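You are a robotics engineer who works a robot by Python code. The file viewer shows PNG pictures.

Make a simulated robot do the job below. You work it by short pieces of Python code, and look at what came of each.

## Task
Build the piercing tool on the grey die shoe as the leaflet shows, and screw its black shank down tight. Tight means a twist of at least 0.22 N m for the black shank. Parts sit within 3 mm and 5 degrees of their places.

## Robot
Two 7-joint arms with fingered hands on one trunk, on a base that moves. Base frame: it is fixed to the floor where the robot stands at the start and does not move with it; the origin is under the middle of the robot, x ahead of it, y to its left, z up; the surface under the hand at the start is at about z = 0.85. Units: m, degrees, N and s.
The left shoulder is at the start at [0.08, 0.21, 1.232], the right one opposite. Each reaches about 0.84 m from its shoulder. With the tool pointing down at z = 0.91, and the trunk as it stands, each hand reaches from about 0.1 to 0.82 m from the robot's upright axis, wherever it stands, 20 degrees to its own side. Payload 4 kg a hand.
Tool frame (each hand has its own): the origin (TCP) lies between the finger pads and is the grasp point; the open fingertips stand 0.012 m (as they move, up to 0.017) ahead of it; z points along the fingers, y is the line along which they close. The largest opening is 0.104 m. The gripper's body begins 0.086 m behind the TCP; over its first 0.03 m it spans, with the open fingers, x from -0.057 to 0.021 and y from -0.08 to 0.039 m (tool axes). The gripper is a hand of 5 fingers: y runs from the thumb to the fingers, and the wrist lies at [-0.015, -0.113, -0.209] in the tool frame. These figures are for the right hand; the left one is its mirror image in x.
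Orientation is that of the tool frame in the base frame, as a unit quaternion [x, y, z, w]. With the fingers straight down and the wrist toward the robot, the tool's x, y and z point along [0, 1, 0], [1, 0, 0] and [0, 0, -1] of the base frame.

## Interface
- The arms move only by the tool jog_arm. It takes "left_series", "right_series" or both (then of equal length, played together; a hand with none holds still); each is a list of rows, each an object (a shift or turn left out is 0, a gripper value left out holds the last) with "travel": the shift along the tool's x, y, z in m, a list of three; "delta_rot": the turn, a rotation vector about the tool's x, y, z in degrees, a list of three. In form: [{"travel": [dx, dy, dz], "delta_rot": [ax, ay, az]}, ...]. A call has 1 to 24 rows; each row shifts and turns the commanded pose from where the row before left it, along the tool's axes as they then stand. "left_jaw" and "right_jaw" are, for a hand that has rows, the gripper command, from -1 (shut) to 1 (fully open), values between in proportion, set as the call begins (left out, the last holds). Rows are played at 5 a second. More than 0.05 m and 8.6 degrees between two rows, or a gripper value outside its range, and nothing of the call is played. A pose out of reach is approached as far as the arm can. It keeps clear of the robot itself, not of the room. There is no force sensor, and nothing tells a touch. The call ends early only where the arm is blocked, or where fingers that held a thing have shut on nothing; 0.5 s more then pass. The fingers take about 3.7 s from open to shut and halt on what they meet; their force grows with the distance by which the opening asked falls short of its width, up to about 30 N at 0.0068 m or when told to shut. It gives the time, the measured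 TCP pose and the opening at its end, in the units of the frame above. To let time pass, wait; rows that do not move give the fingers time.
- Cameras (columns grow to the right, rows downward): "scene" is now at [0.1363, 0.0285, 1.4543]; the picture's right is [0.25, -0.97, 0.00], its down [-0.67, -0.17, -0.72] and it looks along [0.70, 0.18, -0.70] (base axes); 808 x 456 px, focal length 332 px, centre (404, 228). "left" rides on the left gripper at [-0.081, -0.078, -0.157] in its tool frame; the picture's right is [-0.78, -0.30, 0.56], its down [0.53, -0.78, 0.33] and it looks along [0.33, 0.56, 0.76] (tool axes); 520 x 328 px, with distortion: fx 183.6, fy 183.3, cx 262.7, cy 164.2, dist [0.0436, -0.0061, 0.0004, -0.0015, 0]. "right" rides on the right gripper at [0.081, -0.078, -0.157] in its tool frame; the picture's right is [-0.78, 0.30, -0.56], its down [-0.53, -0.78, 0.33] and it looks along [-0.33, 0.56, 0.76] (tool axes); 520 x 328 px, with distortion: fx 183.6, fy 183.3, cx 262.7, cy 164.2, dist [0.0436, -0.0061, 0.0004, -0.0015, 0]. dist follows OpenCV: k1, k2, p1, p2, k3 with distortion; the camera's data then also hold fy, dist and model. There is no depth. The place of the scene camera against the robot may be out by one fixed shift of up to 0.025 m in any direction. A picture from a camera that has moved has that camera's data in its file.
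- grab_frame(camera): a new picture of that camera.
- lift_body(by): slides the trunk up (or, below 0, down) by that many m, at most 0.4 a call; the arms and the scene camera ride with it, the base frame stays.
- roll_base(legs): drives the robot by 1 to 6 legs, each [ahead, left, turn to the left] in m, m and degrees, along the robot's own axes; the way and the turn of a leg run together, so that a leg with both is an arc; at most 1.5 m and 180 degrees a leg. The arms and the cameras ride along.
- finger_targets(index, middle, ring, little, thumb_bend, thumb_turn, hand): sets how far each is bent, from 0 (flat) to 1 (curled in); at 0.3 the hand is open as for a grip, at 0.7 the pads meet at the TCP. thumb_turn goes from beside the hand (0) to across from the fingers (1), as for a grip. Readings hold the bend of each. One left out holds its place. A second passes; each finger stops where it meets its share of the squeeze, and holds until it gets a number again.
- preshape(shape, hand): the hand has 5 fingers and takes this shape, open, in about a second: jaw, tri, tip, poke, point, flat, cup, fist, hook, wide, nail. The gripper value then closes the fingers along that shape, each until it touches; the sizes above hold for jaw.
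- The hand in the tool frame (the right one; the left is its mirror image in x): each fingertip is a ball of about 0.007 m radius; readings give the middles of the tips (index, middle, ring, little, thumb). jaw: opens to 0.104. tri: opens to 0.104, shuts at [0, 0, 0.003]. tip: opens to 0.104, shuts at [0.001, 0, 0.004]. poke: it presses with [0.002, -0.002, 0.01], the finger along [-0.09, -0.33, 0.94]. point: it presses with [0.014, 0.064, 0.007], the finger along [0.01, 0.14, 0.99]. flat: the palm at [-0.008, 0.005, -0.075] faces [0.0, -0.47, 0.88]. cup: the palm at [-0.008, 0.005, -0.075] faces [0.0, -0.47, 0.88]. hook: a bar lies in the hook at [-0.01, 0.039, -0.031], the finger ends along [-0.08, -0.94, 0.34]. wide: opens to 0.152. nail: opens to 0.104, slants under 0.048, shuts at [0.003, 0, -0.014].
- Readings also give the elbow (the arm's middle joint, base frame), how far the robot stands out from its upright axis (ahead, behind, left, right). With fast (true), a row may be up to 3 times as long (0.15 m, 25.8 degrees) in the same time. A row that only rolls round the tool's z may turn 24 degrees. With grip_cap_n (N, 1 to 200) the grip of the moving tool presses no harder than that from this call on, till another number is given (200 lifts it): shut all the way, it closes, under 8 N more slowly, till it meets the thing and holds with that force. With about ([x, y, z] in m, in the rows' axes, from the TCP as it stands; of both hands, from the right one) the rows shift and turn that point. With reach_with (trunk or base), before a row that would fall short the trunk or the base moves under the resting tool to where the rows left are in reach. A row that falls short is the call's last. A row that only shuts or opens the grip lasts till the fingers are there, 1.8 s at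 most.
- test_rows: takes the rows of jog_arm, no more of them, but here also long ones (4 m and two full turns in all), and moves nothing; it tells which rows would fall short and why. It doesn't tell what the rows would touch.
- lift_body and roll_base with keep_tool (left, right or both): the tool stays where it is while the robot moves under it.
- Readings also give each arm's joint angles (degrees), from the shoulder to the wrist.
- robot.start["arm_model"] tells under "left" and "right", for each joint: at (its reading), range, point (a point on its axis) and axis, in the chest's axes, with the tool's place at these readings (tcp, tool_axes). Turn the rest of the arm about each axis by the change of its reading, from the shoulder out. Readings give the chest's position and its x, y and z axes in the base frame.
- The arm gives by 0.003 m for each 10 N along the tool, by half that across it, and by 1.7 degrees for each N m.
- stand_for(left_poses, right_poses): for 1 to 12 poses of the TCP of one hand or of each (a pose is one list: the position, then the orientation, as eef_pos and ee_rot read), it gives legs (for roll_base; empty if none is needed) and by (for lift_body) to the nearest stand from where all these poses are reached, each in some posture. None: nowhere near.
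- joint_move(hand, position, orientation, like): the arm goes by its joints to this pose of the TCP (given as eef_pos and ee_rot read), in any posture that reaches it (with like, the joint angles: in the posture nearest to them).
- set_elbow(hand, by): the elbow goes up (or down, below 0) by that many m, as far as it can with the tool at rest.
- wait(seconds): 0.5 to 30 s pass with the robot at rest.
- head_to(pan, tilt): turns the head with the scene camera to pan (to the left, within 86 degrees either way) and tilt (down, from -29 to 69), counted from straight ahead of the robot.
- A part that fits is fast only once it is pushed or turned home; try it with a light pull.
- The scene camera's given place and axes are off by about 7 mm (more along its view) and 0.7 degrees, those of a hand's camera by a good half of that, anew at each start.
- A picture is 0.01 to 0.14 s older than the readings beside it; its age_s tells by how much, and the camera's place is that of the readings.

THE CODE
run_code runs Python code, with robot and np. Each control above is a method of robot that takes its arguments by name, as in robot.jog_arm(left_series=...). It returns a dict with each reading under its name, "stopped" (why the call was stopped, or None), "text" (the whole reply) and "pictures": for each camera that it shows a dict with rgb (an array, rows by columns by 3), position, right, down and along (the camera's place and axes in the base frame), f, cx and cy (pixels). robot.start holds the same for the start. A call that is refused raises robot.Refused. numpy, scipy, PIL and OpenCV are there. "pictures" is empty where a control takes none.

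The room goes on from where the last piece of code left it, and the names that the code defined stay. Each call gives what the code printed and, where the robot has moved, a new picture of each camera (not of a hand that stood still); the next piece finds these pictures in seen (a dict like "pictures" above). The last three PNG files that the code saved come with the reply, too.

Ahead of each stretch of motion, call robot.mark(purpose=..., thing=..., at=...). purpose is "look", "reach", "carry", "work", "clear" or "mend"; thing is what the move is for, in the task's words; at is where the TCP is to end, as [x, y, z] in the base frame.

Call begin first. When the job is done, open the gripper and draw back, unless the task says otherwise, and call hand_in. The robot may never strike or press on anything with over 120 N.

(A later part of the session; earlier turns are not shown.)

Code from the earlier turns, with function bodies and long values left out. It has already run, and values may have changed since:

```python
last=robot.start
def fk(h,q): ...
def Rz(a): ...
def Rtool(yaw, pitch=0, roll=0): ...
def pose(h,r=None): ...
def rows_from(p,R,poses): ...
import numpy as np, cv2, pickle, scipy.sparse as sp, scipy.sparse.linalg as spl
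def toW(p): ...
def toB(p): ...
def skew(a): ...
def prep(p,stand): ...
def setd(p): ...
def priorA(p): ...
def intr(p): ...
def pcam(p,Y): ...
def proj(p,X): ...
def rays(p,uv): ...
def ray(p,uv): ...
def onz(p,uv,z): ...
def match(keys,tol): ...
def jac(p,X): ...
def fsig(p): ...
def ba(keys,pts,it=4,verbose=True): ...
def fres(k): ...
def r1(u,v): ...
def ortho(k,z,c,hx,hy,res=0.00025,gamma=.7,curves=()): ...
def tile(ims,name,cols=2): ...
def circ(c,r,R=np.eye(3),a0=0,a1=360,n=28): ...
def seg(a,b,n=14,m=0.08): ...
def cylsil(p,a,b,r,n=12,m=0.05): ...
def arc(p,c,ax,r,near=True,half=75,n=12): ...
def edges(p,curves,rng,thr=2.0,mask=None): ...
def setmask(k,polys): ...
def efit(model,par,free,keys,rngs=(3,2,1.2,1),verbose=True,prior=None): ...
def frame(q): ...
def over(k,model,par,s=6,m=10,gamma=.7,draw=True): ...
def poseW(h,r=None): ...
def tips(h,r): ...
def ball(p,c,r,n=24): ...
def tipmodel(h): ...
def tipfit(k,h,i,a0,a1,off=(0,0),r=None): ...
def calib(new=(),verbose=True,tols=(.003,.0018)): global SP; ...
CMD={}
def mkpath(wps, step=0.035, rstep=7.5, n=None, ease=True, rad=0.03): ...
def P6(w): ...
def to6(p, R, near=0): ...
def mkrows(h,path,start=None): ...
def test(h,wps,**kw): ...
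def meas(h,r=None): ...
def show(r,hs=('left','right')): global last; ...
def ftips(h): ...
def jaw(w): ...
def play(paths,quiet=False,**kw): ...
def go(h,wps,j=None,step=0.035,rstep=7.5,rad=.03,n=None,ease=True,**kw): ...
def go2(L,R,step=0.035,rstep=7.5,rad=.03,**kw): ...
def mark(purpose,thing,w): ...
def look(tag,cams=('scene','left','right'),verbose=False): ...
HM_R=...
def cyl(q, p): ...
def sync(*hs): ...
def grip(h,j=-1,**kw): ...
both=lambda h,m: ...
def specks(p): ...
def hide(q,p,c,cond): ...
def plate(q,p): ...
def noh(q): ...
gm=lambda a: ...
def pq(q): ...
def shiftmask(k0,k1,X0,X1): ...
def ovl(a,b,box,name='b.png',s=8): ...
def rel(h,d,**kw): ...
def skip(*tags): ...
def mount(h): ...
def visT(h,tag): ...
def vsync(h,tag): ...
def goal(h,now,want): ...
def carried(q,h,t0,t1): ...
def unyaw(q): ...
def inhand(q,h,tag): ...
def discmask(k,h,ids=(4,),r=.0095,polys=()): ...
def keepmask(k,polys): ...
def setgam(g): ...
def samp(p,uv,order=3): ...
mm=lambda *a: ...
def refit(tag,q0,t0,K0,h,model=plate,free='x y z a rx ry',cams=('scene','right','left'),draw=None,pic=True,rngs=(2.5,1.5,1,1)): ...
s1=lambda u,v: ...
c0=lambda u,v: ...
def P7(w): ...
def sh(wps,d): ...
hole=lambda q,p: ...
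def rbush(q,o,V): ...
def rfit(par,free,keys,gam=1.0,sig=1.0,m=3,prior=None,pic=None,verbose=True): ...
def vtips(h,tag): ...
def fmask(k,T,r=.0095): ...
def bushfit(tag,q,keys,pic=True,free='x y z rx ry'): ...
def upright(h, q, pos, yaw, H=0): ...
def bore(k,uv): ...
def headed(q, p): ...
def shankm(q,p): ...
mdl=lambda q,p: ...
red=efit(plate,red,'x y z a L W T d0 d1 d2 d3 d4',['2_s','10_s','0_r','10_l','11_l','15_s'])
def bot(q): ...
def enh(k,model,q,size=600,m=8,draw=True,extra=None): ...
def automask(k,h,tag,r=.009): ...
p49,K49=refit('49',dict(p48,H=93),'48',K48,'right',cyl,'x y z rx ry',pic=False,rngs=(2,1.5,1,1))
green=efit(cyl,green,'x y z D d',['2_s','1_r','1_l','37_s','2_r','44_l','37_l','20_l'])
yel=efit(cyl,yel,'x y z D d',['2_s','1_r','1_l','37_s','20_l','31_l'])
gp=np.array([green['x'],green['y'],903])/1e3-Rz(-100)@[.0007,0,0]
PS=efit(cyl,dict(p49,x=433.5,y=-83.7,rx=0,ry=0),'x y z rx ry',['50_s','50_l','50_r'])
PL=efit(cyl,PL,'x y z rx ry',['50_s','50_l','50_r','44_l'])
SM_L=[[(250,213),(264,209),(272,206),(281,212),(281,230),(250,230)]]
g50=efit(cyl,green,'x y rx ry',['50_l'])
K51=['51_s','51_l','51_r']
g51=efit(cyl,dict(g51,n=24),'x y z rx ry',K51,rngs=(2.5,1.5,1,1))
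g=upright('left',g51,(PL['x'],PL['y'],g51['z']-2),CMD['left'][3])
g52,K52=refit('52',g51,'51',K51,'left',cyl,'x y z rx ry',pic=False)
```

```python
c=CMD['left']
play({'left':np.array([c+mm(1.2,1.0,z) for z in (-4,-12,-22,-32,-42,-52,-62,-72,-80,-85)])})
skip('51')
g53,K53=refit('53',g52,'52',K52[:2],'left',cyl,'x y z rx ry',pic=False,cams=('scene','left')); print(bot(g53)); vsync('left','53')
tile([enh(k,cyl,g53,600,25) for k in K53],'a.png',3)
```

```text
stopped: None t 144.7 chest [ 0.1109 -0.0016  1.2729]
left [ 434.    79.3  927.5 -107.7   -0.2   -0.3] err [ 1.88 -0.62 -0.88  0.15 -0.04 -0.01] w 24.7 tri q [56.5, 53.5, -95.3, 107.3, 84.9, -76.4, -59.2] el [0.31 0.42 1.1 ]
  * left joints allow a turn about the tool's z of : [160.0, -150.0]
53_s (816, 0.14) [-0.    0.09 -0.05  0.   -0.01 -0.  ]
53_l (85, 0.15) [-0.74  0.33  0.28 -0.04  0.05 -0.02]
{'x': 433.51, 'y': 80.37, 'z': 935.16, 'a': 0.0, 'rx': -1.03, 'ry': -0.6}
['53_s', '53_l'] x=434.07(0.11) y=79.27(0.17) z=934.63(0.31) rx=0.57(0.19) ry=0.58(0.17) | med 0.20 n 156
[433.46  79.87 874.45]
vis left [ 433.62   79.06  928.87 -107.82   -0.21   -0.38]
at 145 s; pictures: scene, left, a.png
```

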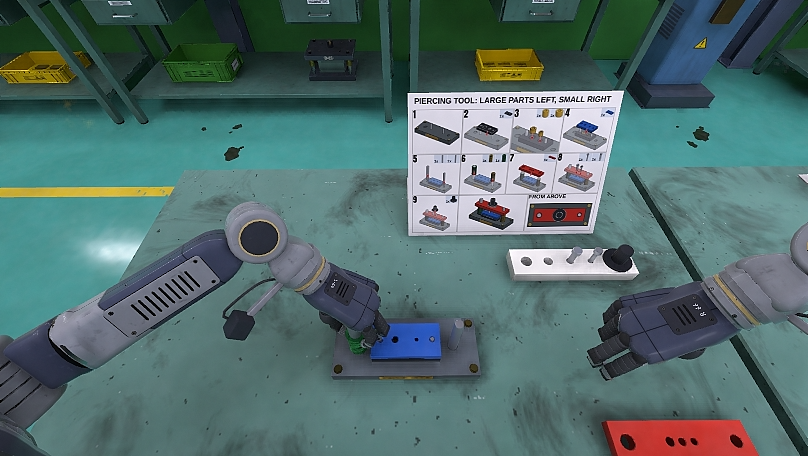

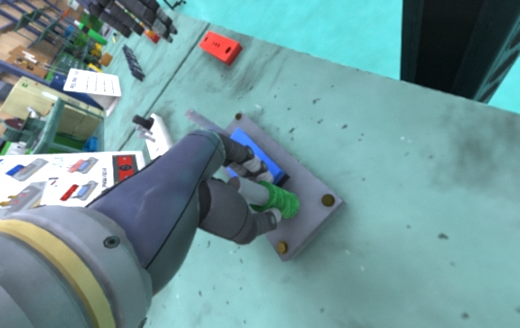

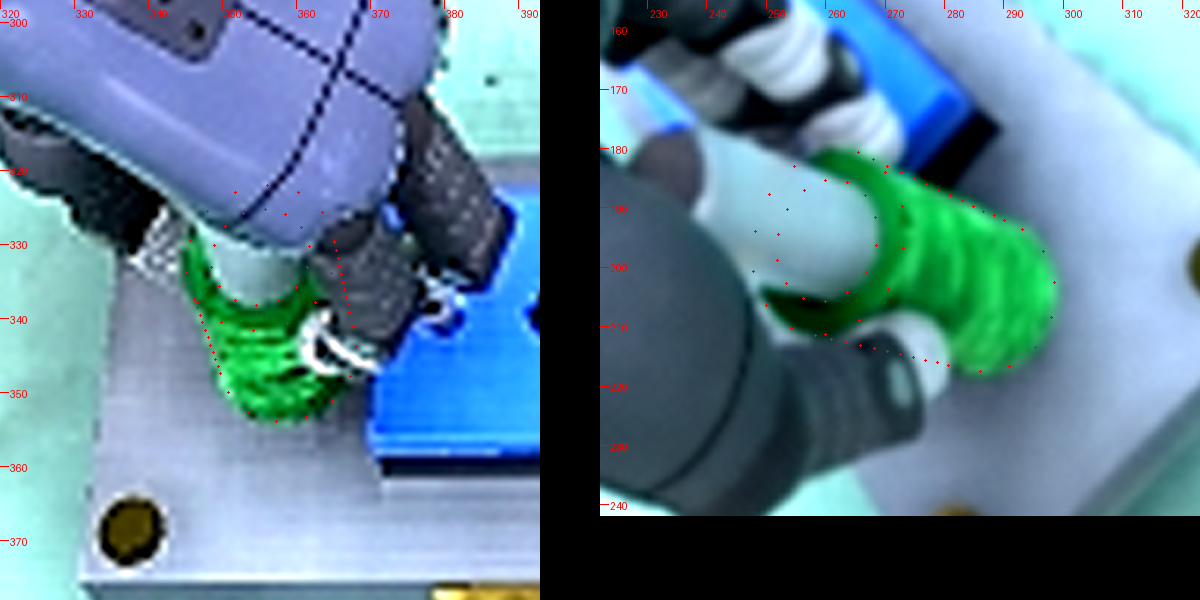

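```python
rel('left',[-1.4,.8,-.3],n=1,quiet=True)
mark('clear','green spring',CMD['left']+mm(0,0,80))
grip('left',jaw(.052))
gp=np.array([yel['x'],yel['y'],903])/1e3-Rz(-95)@[.0007,0,0]
mark('reach','yellow spring',gp)
go('left',[CMD['left']+mm(0,0,85),[gp[0],gp[1],.985,-95],[*gp,-95]],rad=[.02,.04])
look('54'); vsync('left','54')
PL=efit(cyl,dict(PL,H=40,n=16),'x y rx ry',['54_s','54_l','54_r'])
tile([enh('54_l',cyl,yel,500,25),enh('54_s',cyl,PL,500,15)],'a.png',3)
```

```text
stopped: None t 146.8 chest [ 0.1108 -0.0017  1.2729]
left [ 432.5   80.2  929.  -108.    -0.2   -0.3] err [ 0.25  0.35  0.43 -0.13 -0.03  0.05] w 50.9 tri q [57.0, 53.4, -95.7, 107.6, 84.8, -76.4, -59.3] el [0.3  0.42 1.1 ]
  * left joints allow a turn about the tool's z of : [160.0, -150.0]
tips [[-8.6, 33.7, 4.6], [9.0, 32.0, 5.0], [25.8, -7.2, -55.2], [36.6, -8.2, -62.8], [0.4, -34.0, 2.7]] [0.5, 0.5, 0.95, 0.96, 0.5, 1.0]
stopped: None t 150.4 chest [ 0.1107 -0.0008  1.2726]
left [596.1 233.5 902.5 -95.    0.1  -0.2] err [-1.07 -0.37 -0.5   0.04  0.08 -0.24] w 50.9 tri q [52.5, 60.1, -80.1, 66.3, 95.8, -82.8, -86.4] el [0.33 0.43 1.12]
  * left joints allow a turn about the tool's z of : [100.0, -170.0]
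54_s (912, 0.11) [ 0.01  0.1  -0.08 -0.   -0.    0.  ]
54_l (129, 0.13) [ 0.92  0.54  0.02  0.03 -0.06  0.02]
54_r (126, 0.15) [ 0.84  0.09 -0.09  0.04 -0.03 -0.01]
vis left [596.53 233.84 901.74 -95.     0.02  -0.11]
['54_s', '54_l', '54_r'] x=432.29(0.12) y=80.49(0.15) rx=0.04(0.56) ry=-1.01(0.73) | med 0.09 n 118
at 150 s; pictures: scene, left, a.png
```

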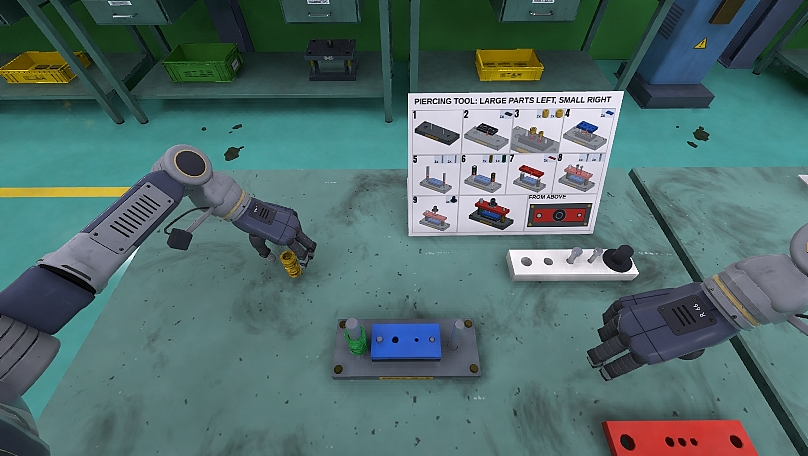

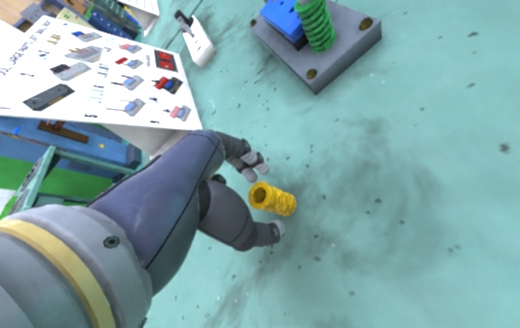

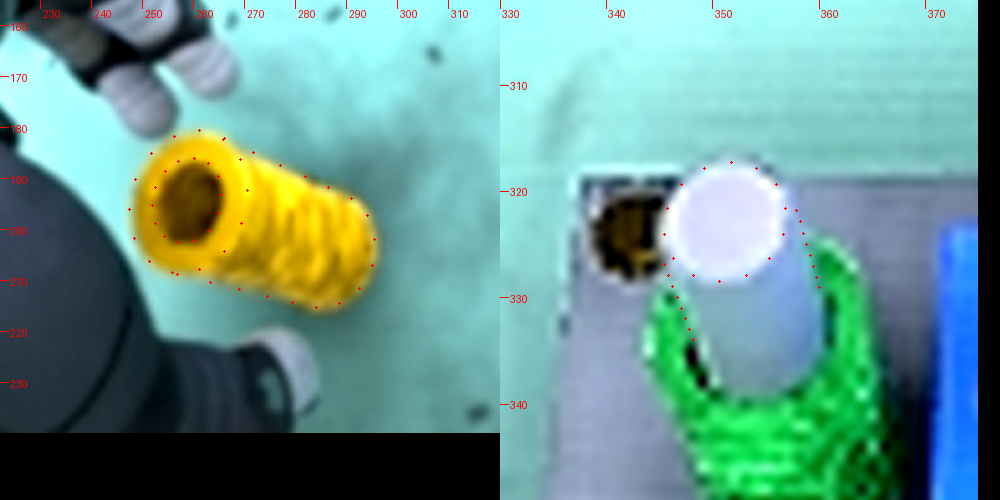

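```python
grip('left',-1,grip_cap_n=12)
assert .015<last['left_grip_width']<.03
g=upright('left',yel,(433.5,-83.7,969.3+60+5),-108); print(g)
mark('carry','yellow spring',[g[0],g[1],.927])
go('left',[[.585,.21,1.04,-97],g+mm(0,0,13),g],rad=[.08,.012],step=.04); ftips('left')
skip('52','53','54_s','54_r')
look('55'); vsync('left','55')
y55=unyaw(carried(yel,'left','54','55')); pq(y55); K55=['55_s','55_l','55_r']
setmask('55_l',[[(250,211),(264,207),(272,204),(281,210),(281,230),(250,230)]]); automask('55_s','left','55'); automask('55_r','left','55')
y55=efit(cyl,dict(y55,n=24),'x y z rx ry',K55,rngs=(2.5,1.5,1,1)); print(bot(y55))
tile([enh(k,cyl,y55,500) for k in K55],'a.png',3)
```

```text
stopped: None t 152.3 chest [ 0.1107 -0.0008  1.2726]
left [596.1 233.5 902.5 -95.    0.1  -0.2] err [-0.42 -0.37  0.76  0.05  0.06 -0.13] w 18.3 tri q [52.5, 60.1, -80.1, 66.3, 95.8, -82.8, -86.4] el [0.33 0.43 1.12]
  * left joints allow a turn about the tool's z of : [100.0, -170.0]
tips [[-8.8, 13.9, 4.7], [9.0, 16.7, 4.2], [25.6, -6.7, -60.3], [36.3, -8.0, -65.6], [0.5, -20.3, 2.7]] [0.64, 0.63, 0.98, 0.99, 0.6, 1.0]
[   0.4331   -0.0829    1.0268 -108.        0.0224   -0.1127]
stopped: None t 155.8 chest [ 0.1111 -0.0023  1.2752]
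left [ 433.7  -82.2 1027.1 -108.2   -0.1    0.1] err [ 0.66  0.65  0.27 -0.18 -0.13  0.23] w 17.3 tri q [17.7, 69.7, -81.0, 101.7, 88.7, -69.5, -29.2] el [0.45 0.31 1.17]
  * left joints allow a turn about the tool's z of : [160.0, -170.0]
tips [[-8.8, 13.8, 5.1], [9.0, 16.7, 4.2], [24.6, -4.8, -64.5], [37.1, -4.7, -70.5], [0.5, -20.3, 2.7]] [0.64, 0.63, 1.0, 1.0, 0.6, 1.0]
55_s (634, 0.12) [ 0.11  0.08 -0.   -0.    0.01  0.01]
55_l (91, 0.18) [-0.37  0.63 -0.12 -0.03  0.02 -0.01]
55_r (124, 0.15) [-0.43  0.08  1.01  0.    0.02  0.03]
vis left [ 432.69  -83.32 1027.9  -108.25   -0.15    0.21]
{'x': 433.21, 'y': -84.15, 'z': 1035.34, 'a': 0.0, 'rx': 0.06, 'ry': -0.36}
['55_s', '55_l', '55_r'] x=435.84(0.12) y=-82.22(0.19) z=1033.61(0.30) rx=-1.50(0.24) ry=1.39(0.25) | med 0.22 n 147
[434.4  -83.77 974.56]
at 156 s; pictures: scene, left, a.png
```

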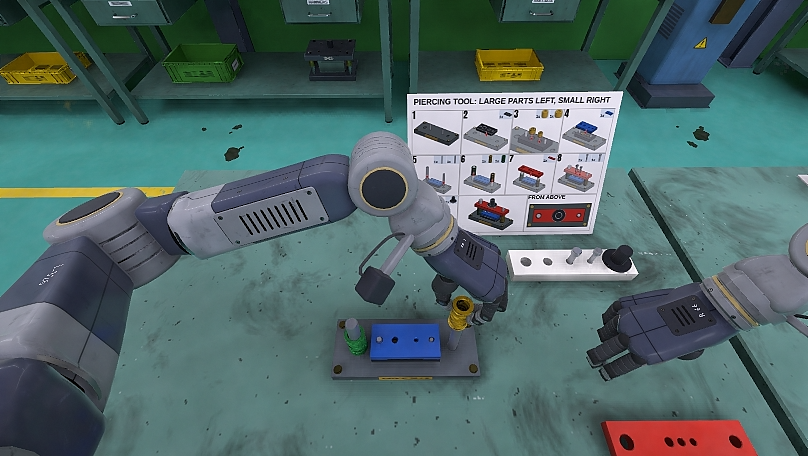

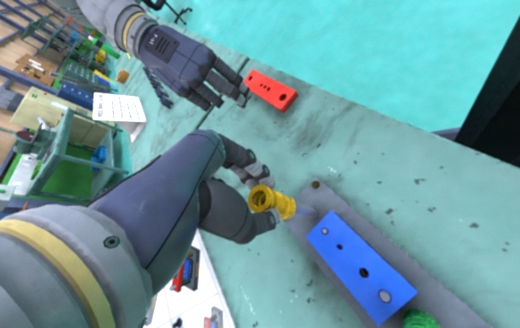

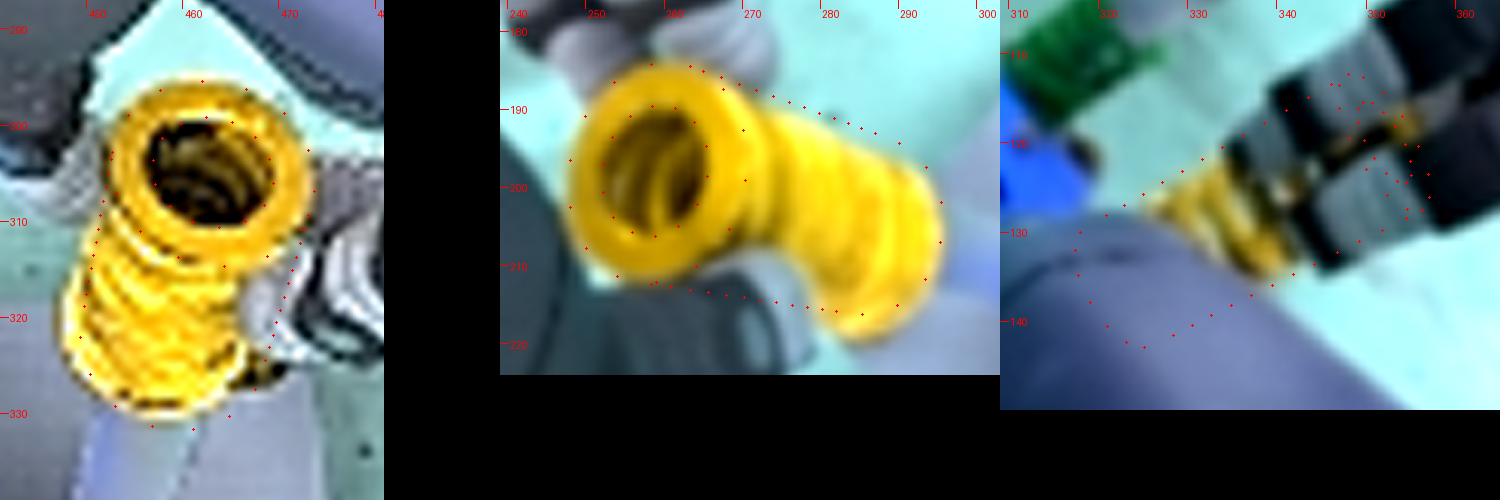

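```python
K55=K55[:2]
y55=efit(cyl,dict(y55,rx=2.5,ry=0,H=60),'x y z rx ry',K55,rngs=(3,2.5,1.5,1,1)); print(bot(y55))
efit(cyl,y55,'x y z rx ry D d',K55,rngs=(1.5,1,1))
tile([enh(k,cyl,y55,600) for k in K55],'a.png',3)
```

```text
['55_s', '55_l'] x=435.40(0.14) y=-81.34(0.21) z=1035.12(0.33) rx=0.02(0.20) ry=-1.98(0.18) | med 0.21 n 148
[437.47 -81.32 975.15]
['55_s', '55_l'] x=434.89(0.18) y=-80.79(0.29) z=1035.90(0.46) rx=-0.10(0.16) ry=-2.12(0.16) D=28.52(0.19) d=16.60(0.13) | med 0.20 n 148
at 156 s; pictures: a.png
```

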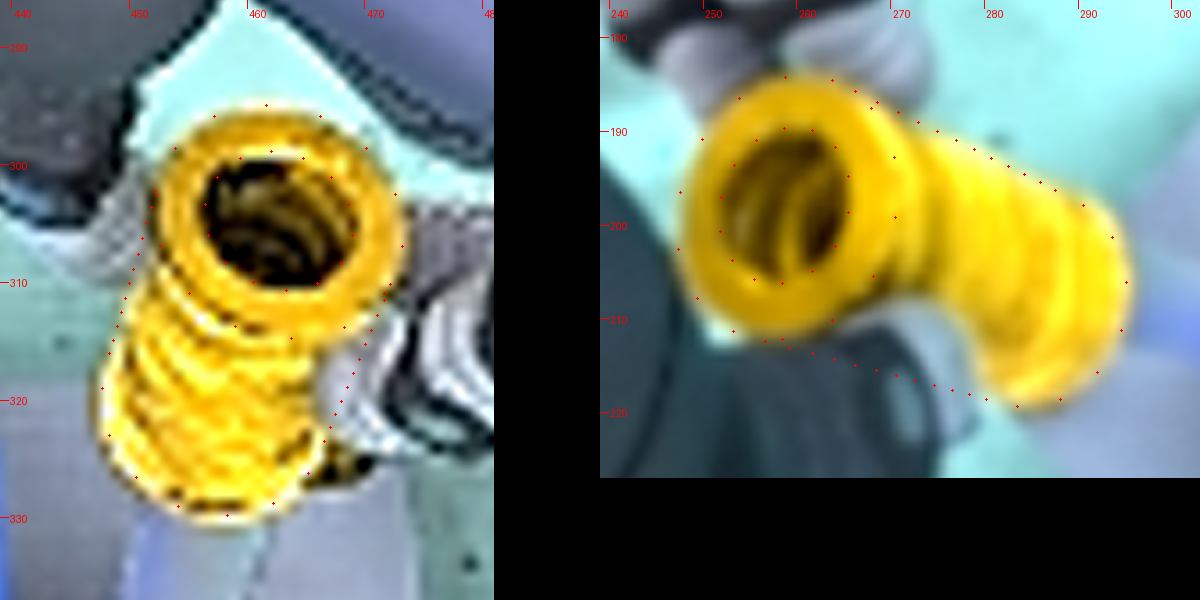

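```python
y55.update(D=28.6,d=16.8)
g=upright('left',y55,(433.5,-83.7,y55['z']-2.5),CMD['left'][3]); print(g-CMD['left'])
go('left',[g],n=3,ease=False)
y56,K56=refit('56',y55,'55',K55,'left',cyl,'x y z rx ry',pic=False,cams=('scene','left')); print(bot(y56)); vsync('left','56')
d=np.array([433.5,-83.7])-bot(y56)[:2]; print(d); K=K56; q=y56
if np.hypot(*d)<1.5:
    c=CMD['left']; play({'left':np.array([c+mm(*d,z) for z in (-1.2,-3.5,-7,-12,-18)])})
    skip('55')
    y57,K57=refit('57',y56,'56',K56,'left',cyl,'x y z rx ry',pic=False,cams=('scene','left')); print(bot(y57)); vsync('left','57'); K=K57; q=y57
tile([enh(k,cyl,q,500) for k in K],'a.png',3)
```

```text
[-0.0021 -0.0024 -0.0024  0.      0.6392 -1.8714]
stopped: None t 156.8 chest [ 0.1112 -0.0022  1.2752]
left [ 430.7  -85.  1025.5 -108.3    0.3   -1.7] err [ 0.2   0.63  0.   -0.04 -0.19 -0.07] w 17.3 tri q [16.9, 69.0, -80.8, 100.1, 90.0, -69.9, -29.6] el [0.45 0.31 1.16]
  * left joints allow a turn about the tool's z of : [150.0, -180.0]
56_s (667, 0.11) [ 0.17  0.08 -0.02 -0.    0.    0.  ]
56_l (85, 0.14) [ 0.22 -0.18  0.78 -0.   -0.04  0.01]
{'x': 433.38, 'y': -83.59, 'z': 1031.99, 'a': 0.0, 'rx': 0.09, 'ry': 0.05}
['56_s', '56_l'] x=433.00(0.16) y=-83.26(0.22) z=1032.34(0.35) rx=-0.51(0.18) ry=-0.96(0.22) | med 0.20 n 149
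[434.   -83.79 972.36]
vis left [ 430.43  -85.59 1024.8  -108.23    0.42   -1.75]
[-0.5   0.09]
stopped: None t 158.2 chest [ 0.1112 -0.002   1.2752]
left [ 430.3  -85.9 1006.8 -108.3    0.3   -1.7] err [ 0.41 -0.35  0.   -0.06 -0.11  0.02] w 17.7 tri q [17.3, 66.7, -82.7, 99.5, 88.0, -68.6, -31.0] el [0.44 0.31 1.15]
  * left joints allow a turn about the tool's z of : [150.0, -180.0]
57_s (634, 0.11) [ 0.08  0.01 -0.01 -0.    0.01  0.01]
57_l (84, 0.16) [ 0.6   0.63 -0.48  0.04 -0.03  0.03]
{'x': 432.52, 'y': -83.64, 'z': 1013.94, 'a': 0.0, 'rx': -0.5, 'ry': -0.98}
['57_s', '57_l'] x=433.65(0.17) y=-84.80(0.23) z=1012.59(0.35) rx=0.06(0.18) ry=0.56(0.19) | med 0.23 n 152
[433.06 -84.74 952.59]
vis left [ 429.87  -85.98 1006.44 -108.25    0.4    -1.73]
at 158 s; pictures: scene, left, a.png
```

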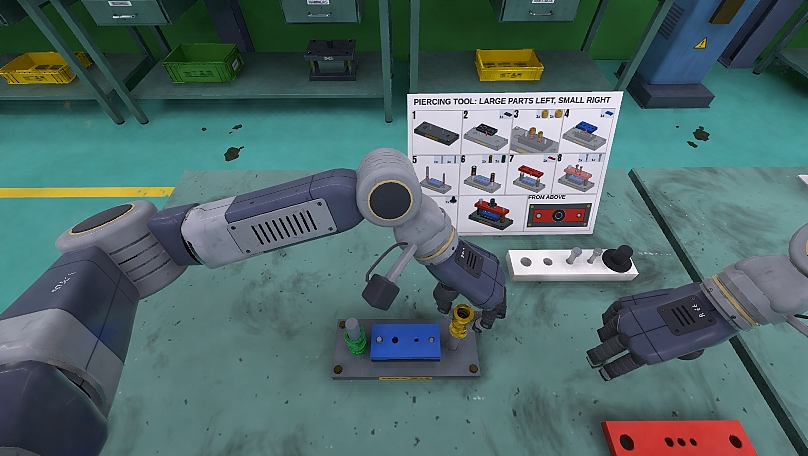

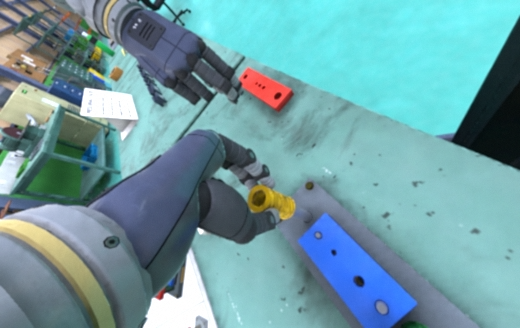

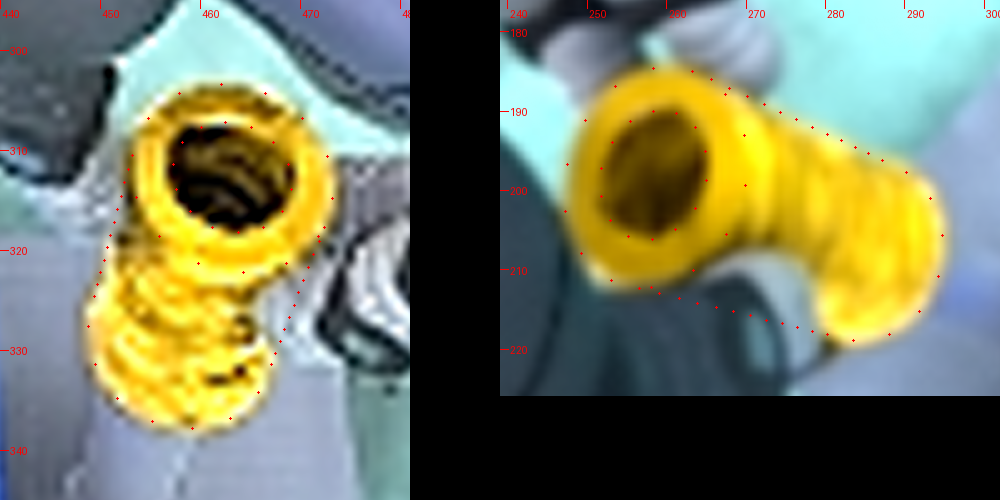

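```python
c=CMD['left']
play({'left':np.array([c+mm(0,.8,z) for z in (-4,-12,-22,-32,-42,-52,-62,-71,-76,-79)])})
skip('56')
y58,K58=refit('58',y57,'57',K57,'left',cyl,'x y z rx ry',pic=False,cams=('scene','left','right')); print(bot(y58)); vsync('left','58'); vsync('right','58')
tile([enh(k,cyl,y58,600,25) for k in K58],'a.png',3)
red=efit(plate,red,'x y z a L W T d0 d1 d2 d3 d4 h0 h4',['2_s','10_s','0_r','10_l','15_s','50_r','55_l','37_s'])
rx,ry=red['x']/1e3,red['y']/1e3
test('right',[[rx,ry,.94,180],[rx,ry,.864,180],[rx,ry,1.01,180],[.40,-.3,1.01,180]],rad=.001);
```

```text
stopped: None t 160.5 chest [ 0.1106 -0.0024  1.2732]
left [ 428.8  -83.   926.7 -108.2    0.4   -1.6] err [-1.04  2.14 -0.74  0.08  0.02  0.12] w 17.6 tri q [19.6, 58.3, -90.7, 95.0, 81.8, -62.0, -38.2] el [0.42 0.31 1.12]
  * left joints allow a turn about the tool's z of : [150.0, -120.0]
58_s (748, 0.12) [ 0.11  0.02 -0.04 -0.    0.    0.01]
58_l (84, 0.15) [-0.37  0.55 -0.02 -0.03  0.05  0.01]
58_r (120, 0.15) [-0.47  0.16  1.06 -0.01  0.03  0.02]
{'x': 432.64, 'y': -83.3, 'z': 934.29, 'a': 0.0, 'rx': 0.04, 'ry': 0.57}
['58_s', '58_l'] x=432.76(0.15) y=-82.47(0.23) z=936.58(0.43) rx=-0.43(0.28) ry=0.11(0.18) | med 0.26 n 133
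[432.65 -82.92 876.58]
vis left [ 428.88  -84.48  928.24 -108.28    0.42   -1.71]
vis right [ 369.47 -291.18  999.09   99.83    0.27   -0.17]
['2_s', '10_s', '0_r', '10_l', '15_s', '50_r', '55_l', '37_s'] x=292.17(0.03) y=-417.46(0.05) z=866.86(0.07) a=0.44(0.03) L=207.61(0.10) W=55.63(0.09) T=17.15(0.15) d0=20.45(0.09) d1=12.51(0.10) d2=10.78(0.11) d3=9.79(0.12) d4=16.41(0.11) h0=82.24(0.08) h4=-81.67(0.09) | med 0.12 n 1608
every row is in reach
at 161 s; pictures: scene, left, a.png
```

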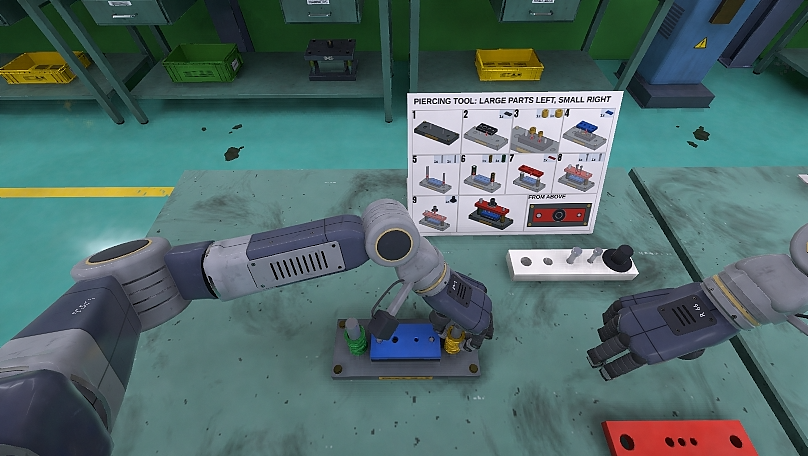

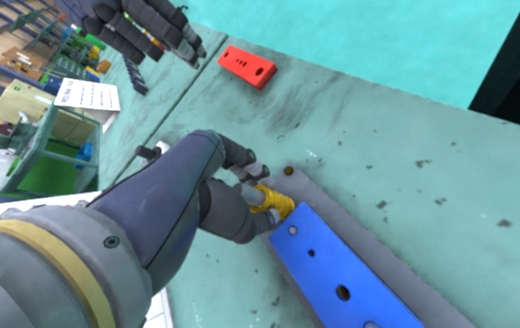

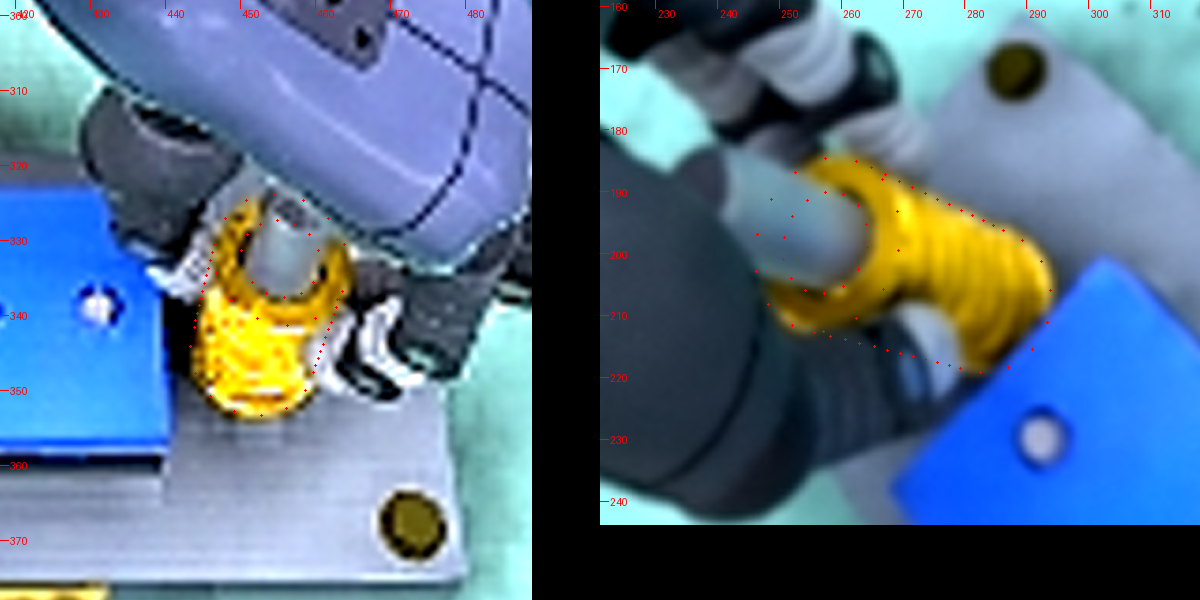

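```python
rel('left',[.7,-.6,-.6],n=1,quiet=True)
mark('clear','yellow spring',[.42,.205,.935])
grip('left',jaw(.048))
mark('reach','red punch plate',[rx,ry,.864])
go2([CMD['left']+mm(0,0,92),[.42,.205,1.02,-85],[.42,.205,.935,-85]],[[rx,ry,.95,175],[rx,ry-.0007,.91,180.4]],right_jaw=jaw(.076),step=.04,rad=.03)
skip('57','58_s','58_r')
look('59'); vsync('right','59')
PL=efit(cyl,dict(PL,rx=0,ry=0),'x y z',['59_s','59_l']); PS=efit(cyl,dict(PS,H=32,n=14,rx=0,ry=0),'x y z',['59_s','59_l'])
GS=efit(cyl,dict(green,x=432.3,y=80.4,z=934.5),'x y z',['59_s','59_l']); YS=efit(cyl,dict(y58,x=433.5,y=-83.7,z=934.5,rx=0,ry=0,nobot=1,H=28),'x y z',['59_s','59_l'])
setmask('59_r',HM_R); red=efit(plate,dict(red,h0=82,h4=-82,T=17.8),'x y z a',['2_s','10_s','10_l','15_s','50_r','55_l','59_r'])
tile([over('59_r',plate,red,700),enh('59_l',lambda q,p:cyl(PL,p)+cyl(PS,p)+cyl(GS,p)+cyl(YS,p),{},700)],'a.png')
```

```text
stopped: None t 162.6 chest [ 0.1105 -0.0024  1.2732]
left [ 430.3  -84.9  928.1 -108.2    0.4   -1.8] err [ 0.7   0.21  0.46  0.1  -0.   -0.13] w 46.4 tri q [19.3, 58.3, -90.6, 94.6, 81.9, -62.0, -38.3] el [0.42 0.31 1.12]
  * left joints allow a turn about the tool's z of : [150.0, -120.0]
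tips [[-9.6, 31.2, 5.3], [9.2, 30.7, 4.0], [25.5, -6.9, -56.5], [36.9, -8.5, -62.4], [0.0, -32.2, 3.4]] [0.51, 0.51, 0.96, 0.97, 0.53, 1.0]
stopped: None t 166.3 chest [ 0.1104 -0.0016  1.2729]
left [421.3 205.3 934.2 -84.9   0.2  -0.2] err [ 1.28  0.34 -0.8   0.07  0.2  -0.16] w 46.4 tri q [92.1, 56.4, -102.0, 114.5, 87.5, -76.0, -63.0] el [0.16 0.46 1.11]
right [ 290.3 -419.3  910.2  180.3    0.1    0.3] err [-1.84 -1.14  0.2  -0.07  0.06  0.32] w 75.5 tri q [90.3, 88.7, -124.5, 106.8, 89.1, -92.9, -162.8] el [ 0.17 -0.51  1.28]
  * left joints allow a turn about the tool's z of : [180.0, -130.0]
  * right joints allow a turn about the tool's z of : [100.0, -30.0]
59_s (959, 0.14) [ 0.07  0.08 -0.03  0.   -0.    0.  ]
59_l (141, 0.15) [-1.    0.07 -0.35 -0.01  0.11  0.03]
59_r (44, 0.15) [-0.35  0.33  0.62  0.05  0.03  0.04]
vis right [ 291.1  -419.05  910.2   180.41    0.02    0.26]
['59_s', '59_l'] x=432.45(0.09) y=80.45(0.11) z=977.19(0.12) | med 0.14 n 120
['59_s', '59_l'] x=433.65(0.12) y=-83.50(0.15) z=968.97(0.19) | med 0.12 n 114
['59_s', '59_l'] x=432.35(0.11) y=81.31(0.11) z=934.17(0.15) | med 0.22 n 167
['59_s', '59_l'] x=432.85(0.15) y=-84.01(0.18) z=934.38(0.19) | med 0.27 n 196
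['2_s', '10_s', '10_l', '15_s', '50_r', '55_l', '59_r'] x=292.12(0.03) y=-417.54(0.03) z=866.85(0.05) a=0.47(0.03) | med 0.14 n 1436
at 166 s; pictures: scene, right, left, a.png
```

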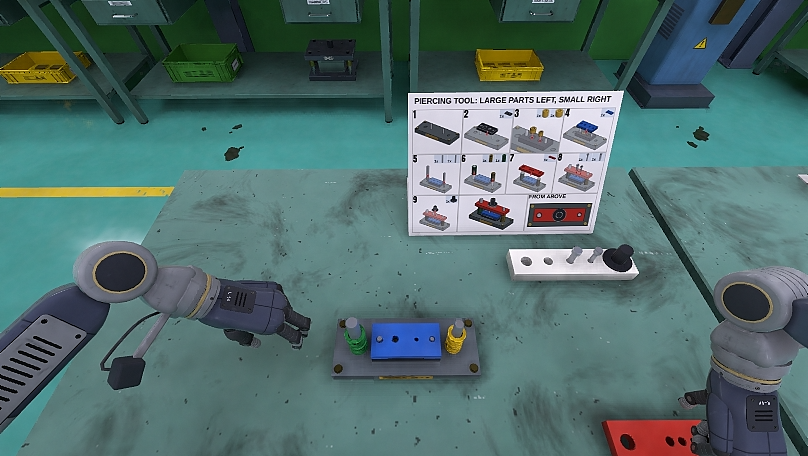

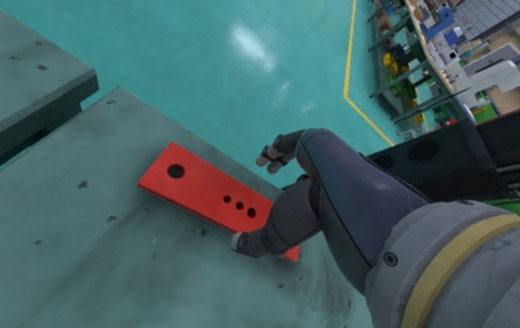

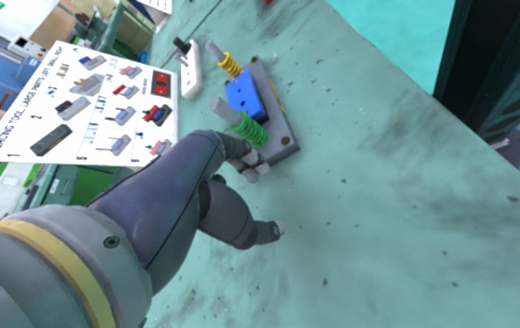

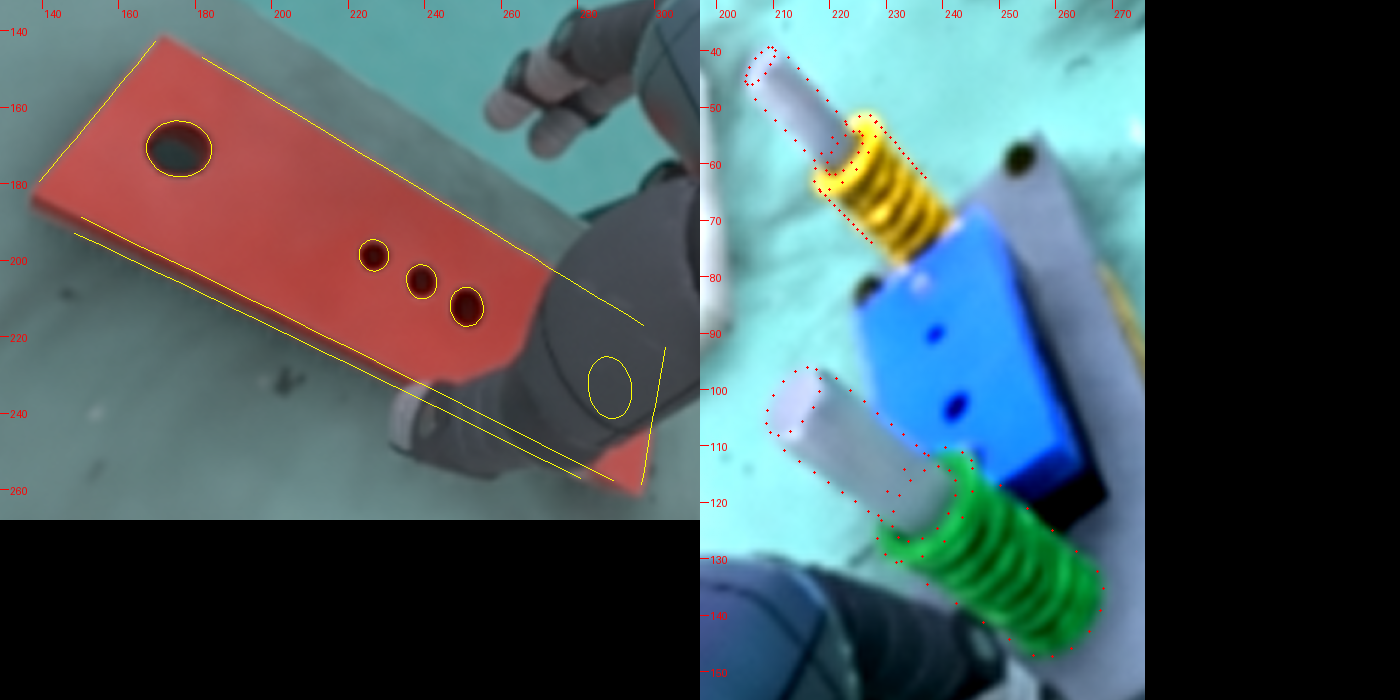

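```python
go('right',[[.2921,-.4181,.8643,180.45]],step=.018)
grip('right',-1,grip_cap_n=200)
look('60',('right',)); vsync('right','60')
PM_R=[[(252,140),(300,125),(335,125),(430,200),(520,195),(520,328),(360,328),(320,232),(262,260),(233,240),(233,216),(262,216),(275,190),(280,186),(250,170)]]
setmask('60_r',PM_R); r60=efit(plate,red,'x y a',['60_r']); print(inhand(r60,'right','60'))
RT=dict(x=433.05,y=-1.55,a=.42)
g=goal('right',r60,dict(RT,z=977.1+18+6)); print(g)
wp=[CMD['right']+mm(0,0,60),[.34,-.30,1.012,180.4],g+mm(0,0,14),g]; test('right',wp)
tile([over('60_r',plate,r60,700)],'a.png')
```

```text
stopped: None t 167.5 chest [ 0.1105 -0.0025  1.2746]
right [ 293.3 -417.5  865.5  180.5    0.3   -0.2] err [ 1.25  0.55  1.2   0.04  0.29 -0.22] w 75.5 tri q [87.7, 82.6, -129.2, 100.9, 85.1, -88.9, -163.1] el [ 0.18 -0.51  1.25]
  * right joints allow a turn about the tool's z of : [110.0, -40.0]
stopped: None t 169.2 chest [ 0.1105 -0.0026  1.2746]
right [ 293.3 -417.9  865.1  180.5    0.1   -0.2] err [ 1.23  0.24  0.8   0.04  0.13 -0.19] w 45.0 tri q [87.8, 82.6, -129.3, 100.9, 85.0, -88.8, -163.2] el [ 0.18 -0.51  1.25]
  * right joints allow a turn about the tool's z of : [110.0, -40.0]
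tips [[7.5, 33.0, 4.2], [-9.1, 32.6, 4.3], [-24.6, -7.3, -60.5], [-36.4, -8.2, -65.7], [-0.1, -31.2, 2.6]] [0.5, 0.5, 0.98, 0.99, 0.57, 1.0]
60_r (34, 0.29) [ 0.16  0.71 -0.89 -0.03 -0.03  0.05]
vis right [ 293.52 -417.41  865.32  180.43    0.13   -0.22]
['60_r'] x=292.09(0.05) y=-417.70(0.04) a=0.46(0.04) | med 0.16 n 157
(array([ 0.27,  1.43, -1.53]), array([-0.22,  0.13]))
[  0.4345  -0.0013   0.9996 180.3911   0.1346  -0.2153]
every row is in reach
at 169 s; pictures: scene, right, a.png
```

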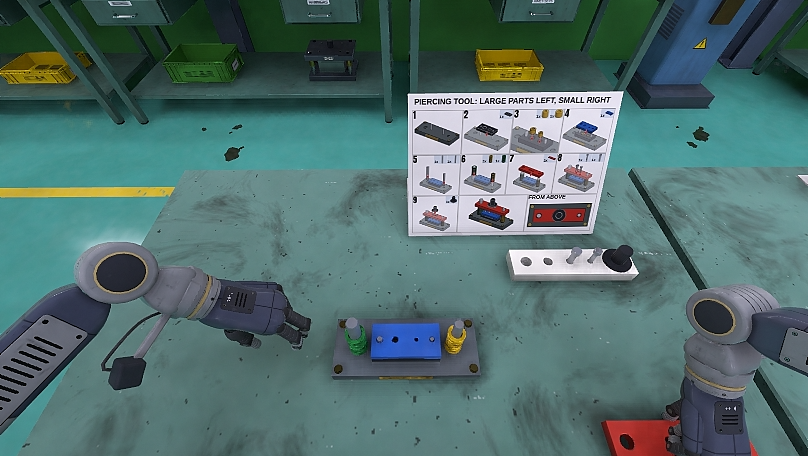

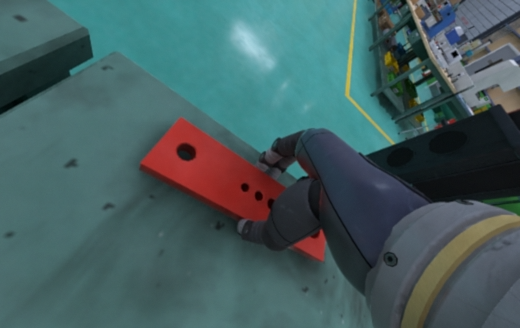

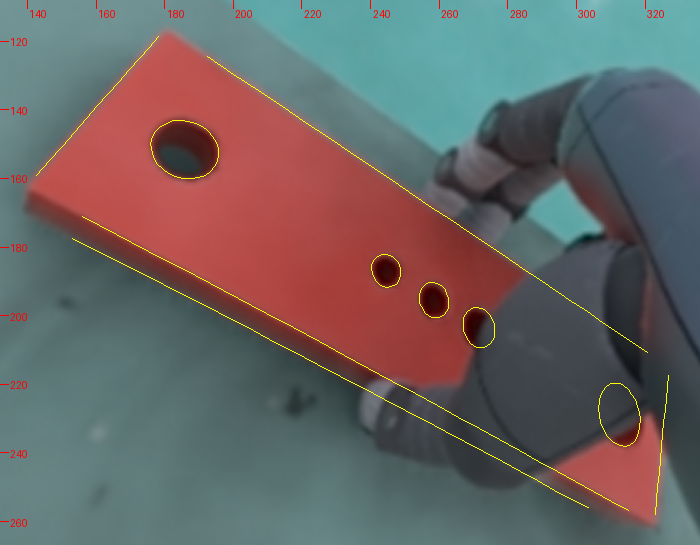

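```python
mark('carry','red punch plate',[g[0],g[1],.951])
go('right',[CMD['right']+mm(0,0,60),[.34,-.30,1.015,180.4],g+mm(0,0,10)],step=.035); ftips('right')
look('61'); vsync('right','61')
r61=carried(r60,'right','60','61'); pq(r61); K61=['61_s','61_r','61_l']
tile([over(k,plate,r61,650) for k in K61],'a.png',3)
```

```text
stopped: None t 173.5 chest [0.112  0.0008 1.273 ]
right [ 432.6    0.7 1010.   180.3   -0.1    0.2] err [-1.89  2.    0.43 -0.06 -0.26  0.4 ] w 43.2 tri q [8.7, 87.1, -97.6, 82.9, 123.2, -93.2, -107.4] el [ 0.48 -0.28  1.26]
  * right joints allow a turn about the tool's z of : [90.0, -90.0]
tips [[7.5, 33.0, 4.2], [-9.1, 32.6, 4.3], [-24.8, -3.8, -65.9], [-37.2, -7.2, -69.8], [0.2, -31.8, 2.8]] [0.5, 0.5, 1.0, 1.0, 0.55, 1.0]
61_s (889, 0.13) [ 0.17  0.11  0.02 -0.    0.   -0.  ]
61_l (150, 0.15) [ 0.43  0.67  0.92 -0.04 -0.08  0.06]
61_r (138, 0.17) [-0.72  0.05 -0.24  0.07  0.07 -0.04]
vis right [ 431.95    1.48 1009.71  180.44   -0.05    0.2 ]
{'x': 430.38, 'y': 1.2, 'z': 1011.26, 'a': 0.48, 'rx': -0.41, 'ry': -0.18}
at 174 s; pictures: scene, right, a.png
```

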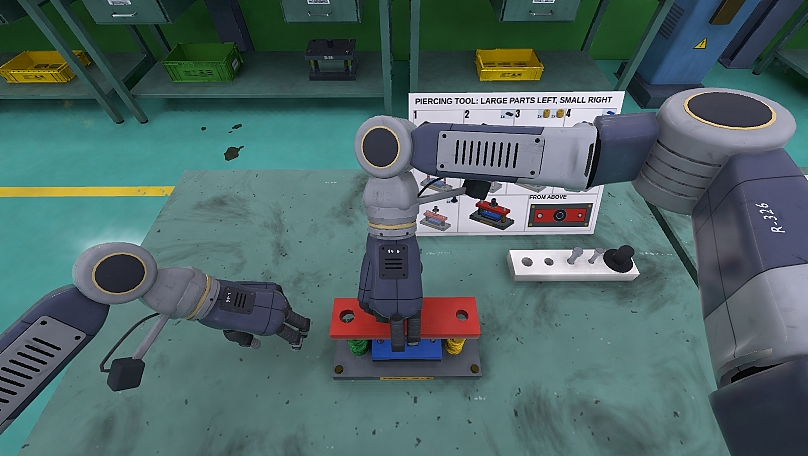

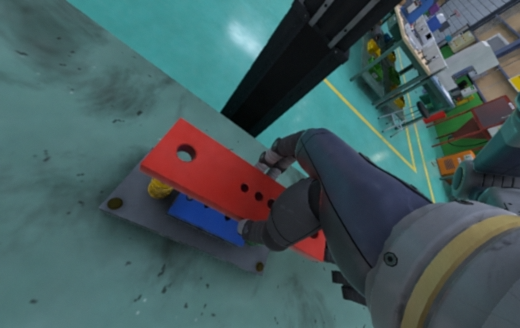

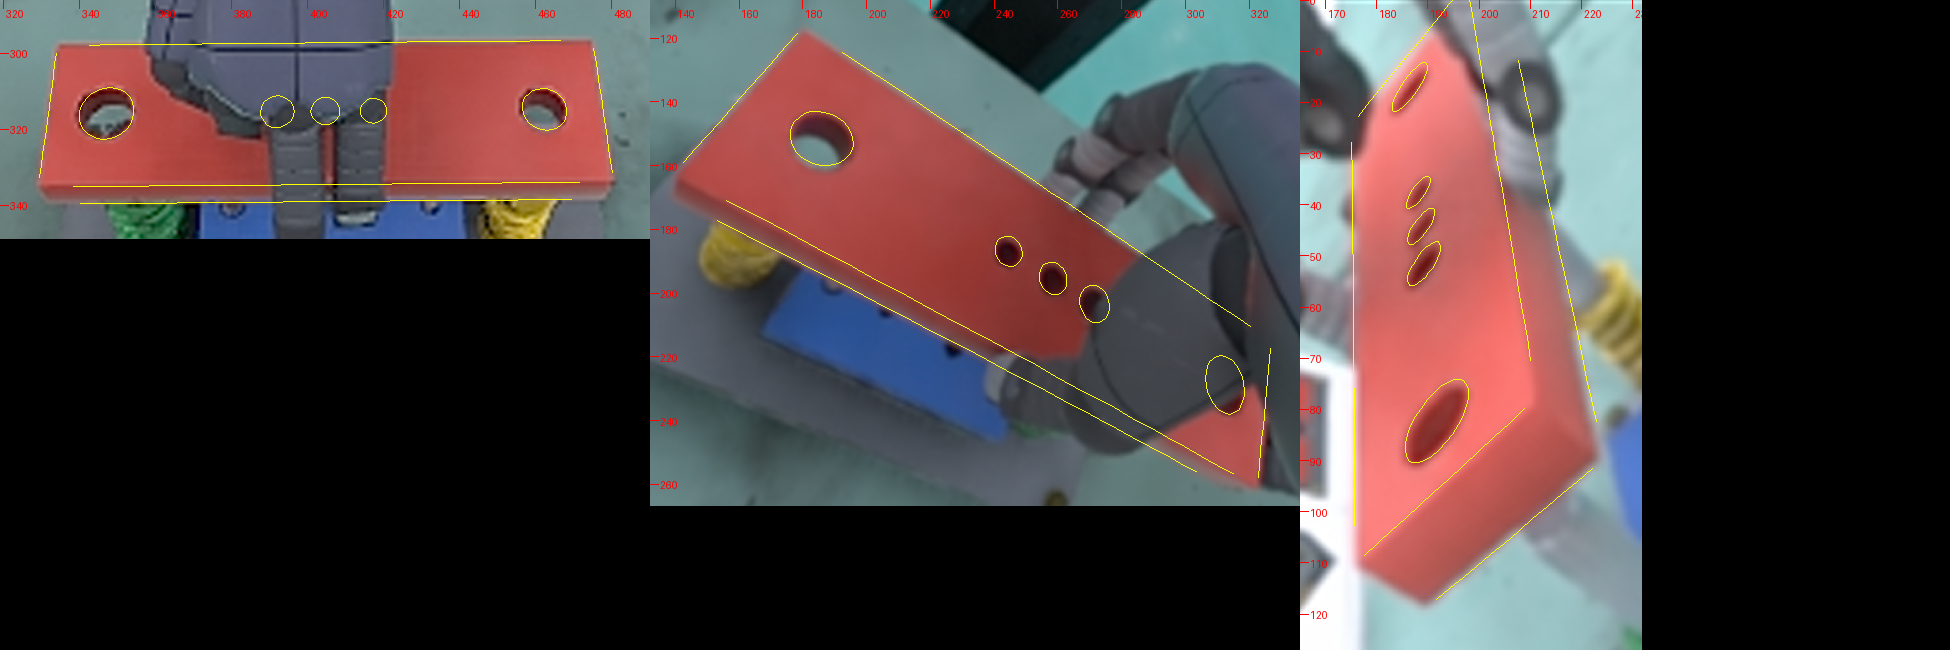

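```python
PM_R2=[[(250,165),(280,130),(340,130),(340,236),(315,240),(292,248),(262,255),(233,240),(233,216),(262,216),(275,192),(280,184)]]
setmask('61_r',PM_R2); setmask('61_s',[[(354,280),(426,280),(424,350),(386,350),(386,326),(372,324),(354,310)]]); setmask('61_l',[[(165,0),(222,0),(222,43),(203,43),(198,12),(180,25),(180,34),(165,34)]])
r61=efit(plate,r61,'x y z a rx ry',K61,rngs=(2,1.5,1,1))
go('right',[goal('right',r61,dict(RT,z=977.1+17.8+2.5))],n=4,ease=False)
skip('60','59_r','59_s')
r62,K62=refit('62',r61,'61',K61,'right',rngs=(2,1.5,1,1)); vsync('right','62')
```

```text
['61_s', '61_r', '61_l'] x=430.81(0.04) y=1.50(0.04) z=1011.02(0.04) a=0.51(0.04) rx=-0.30(0.04) ry=0.08(0.14) | med 0.15 n 455
stopped: None t 174.6 chest [0.1121 0.0006 1.273 ]
right [433.3  -4.5 995.  180.5   0.   -0.3] err [-0.93 -2.97 -1.09  0.14  0.17 -0.16] w 43.2 tri q [9.5, 85.2, -98.5, 82.4, 121.4, -92.4, -109.0] el [ 0.48 -0.28  1.25]
  * right joints allow a turn about the tool's z of : [90.0, -90.0]
62_s (917, 0.12) [-0.02  0.04 -0.06  0.   -0.01 -0.  ]
62_r (137, 0.14) [ 0.03  0.77  0.3   0.03 -0.01  0.07]
62_l (147, 0.15) [ 0.35  0.49  0.81 -0.03 -0.08  0.05]
{'x': 433.58, 'y': -2.93, 'z': 995.68, 'a': 0.51, 'rx': 0.11, 'ry': 0.15}
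['62_s', '62_r', '62_l'] x=433.56(0.05) y=-1.91(0.03) z=995.73(0.05) a=3.47(0.04) rx=0.21(0.05) ry=-0.52(0.20) | med 0.17 n 457
vis right [434.68  -2.97 994.35 180.44   0.02  -0.21]
at 175 s; pictures: scene, right, a.png
```

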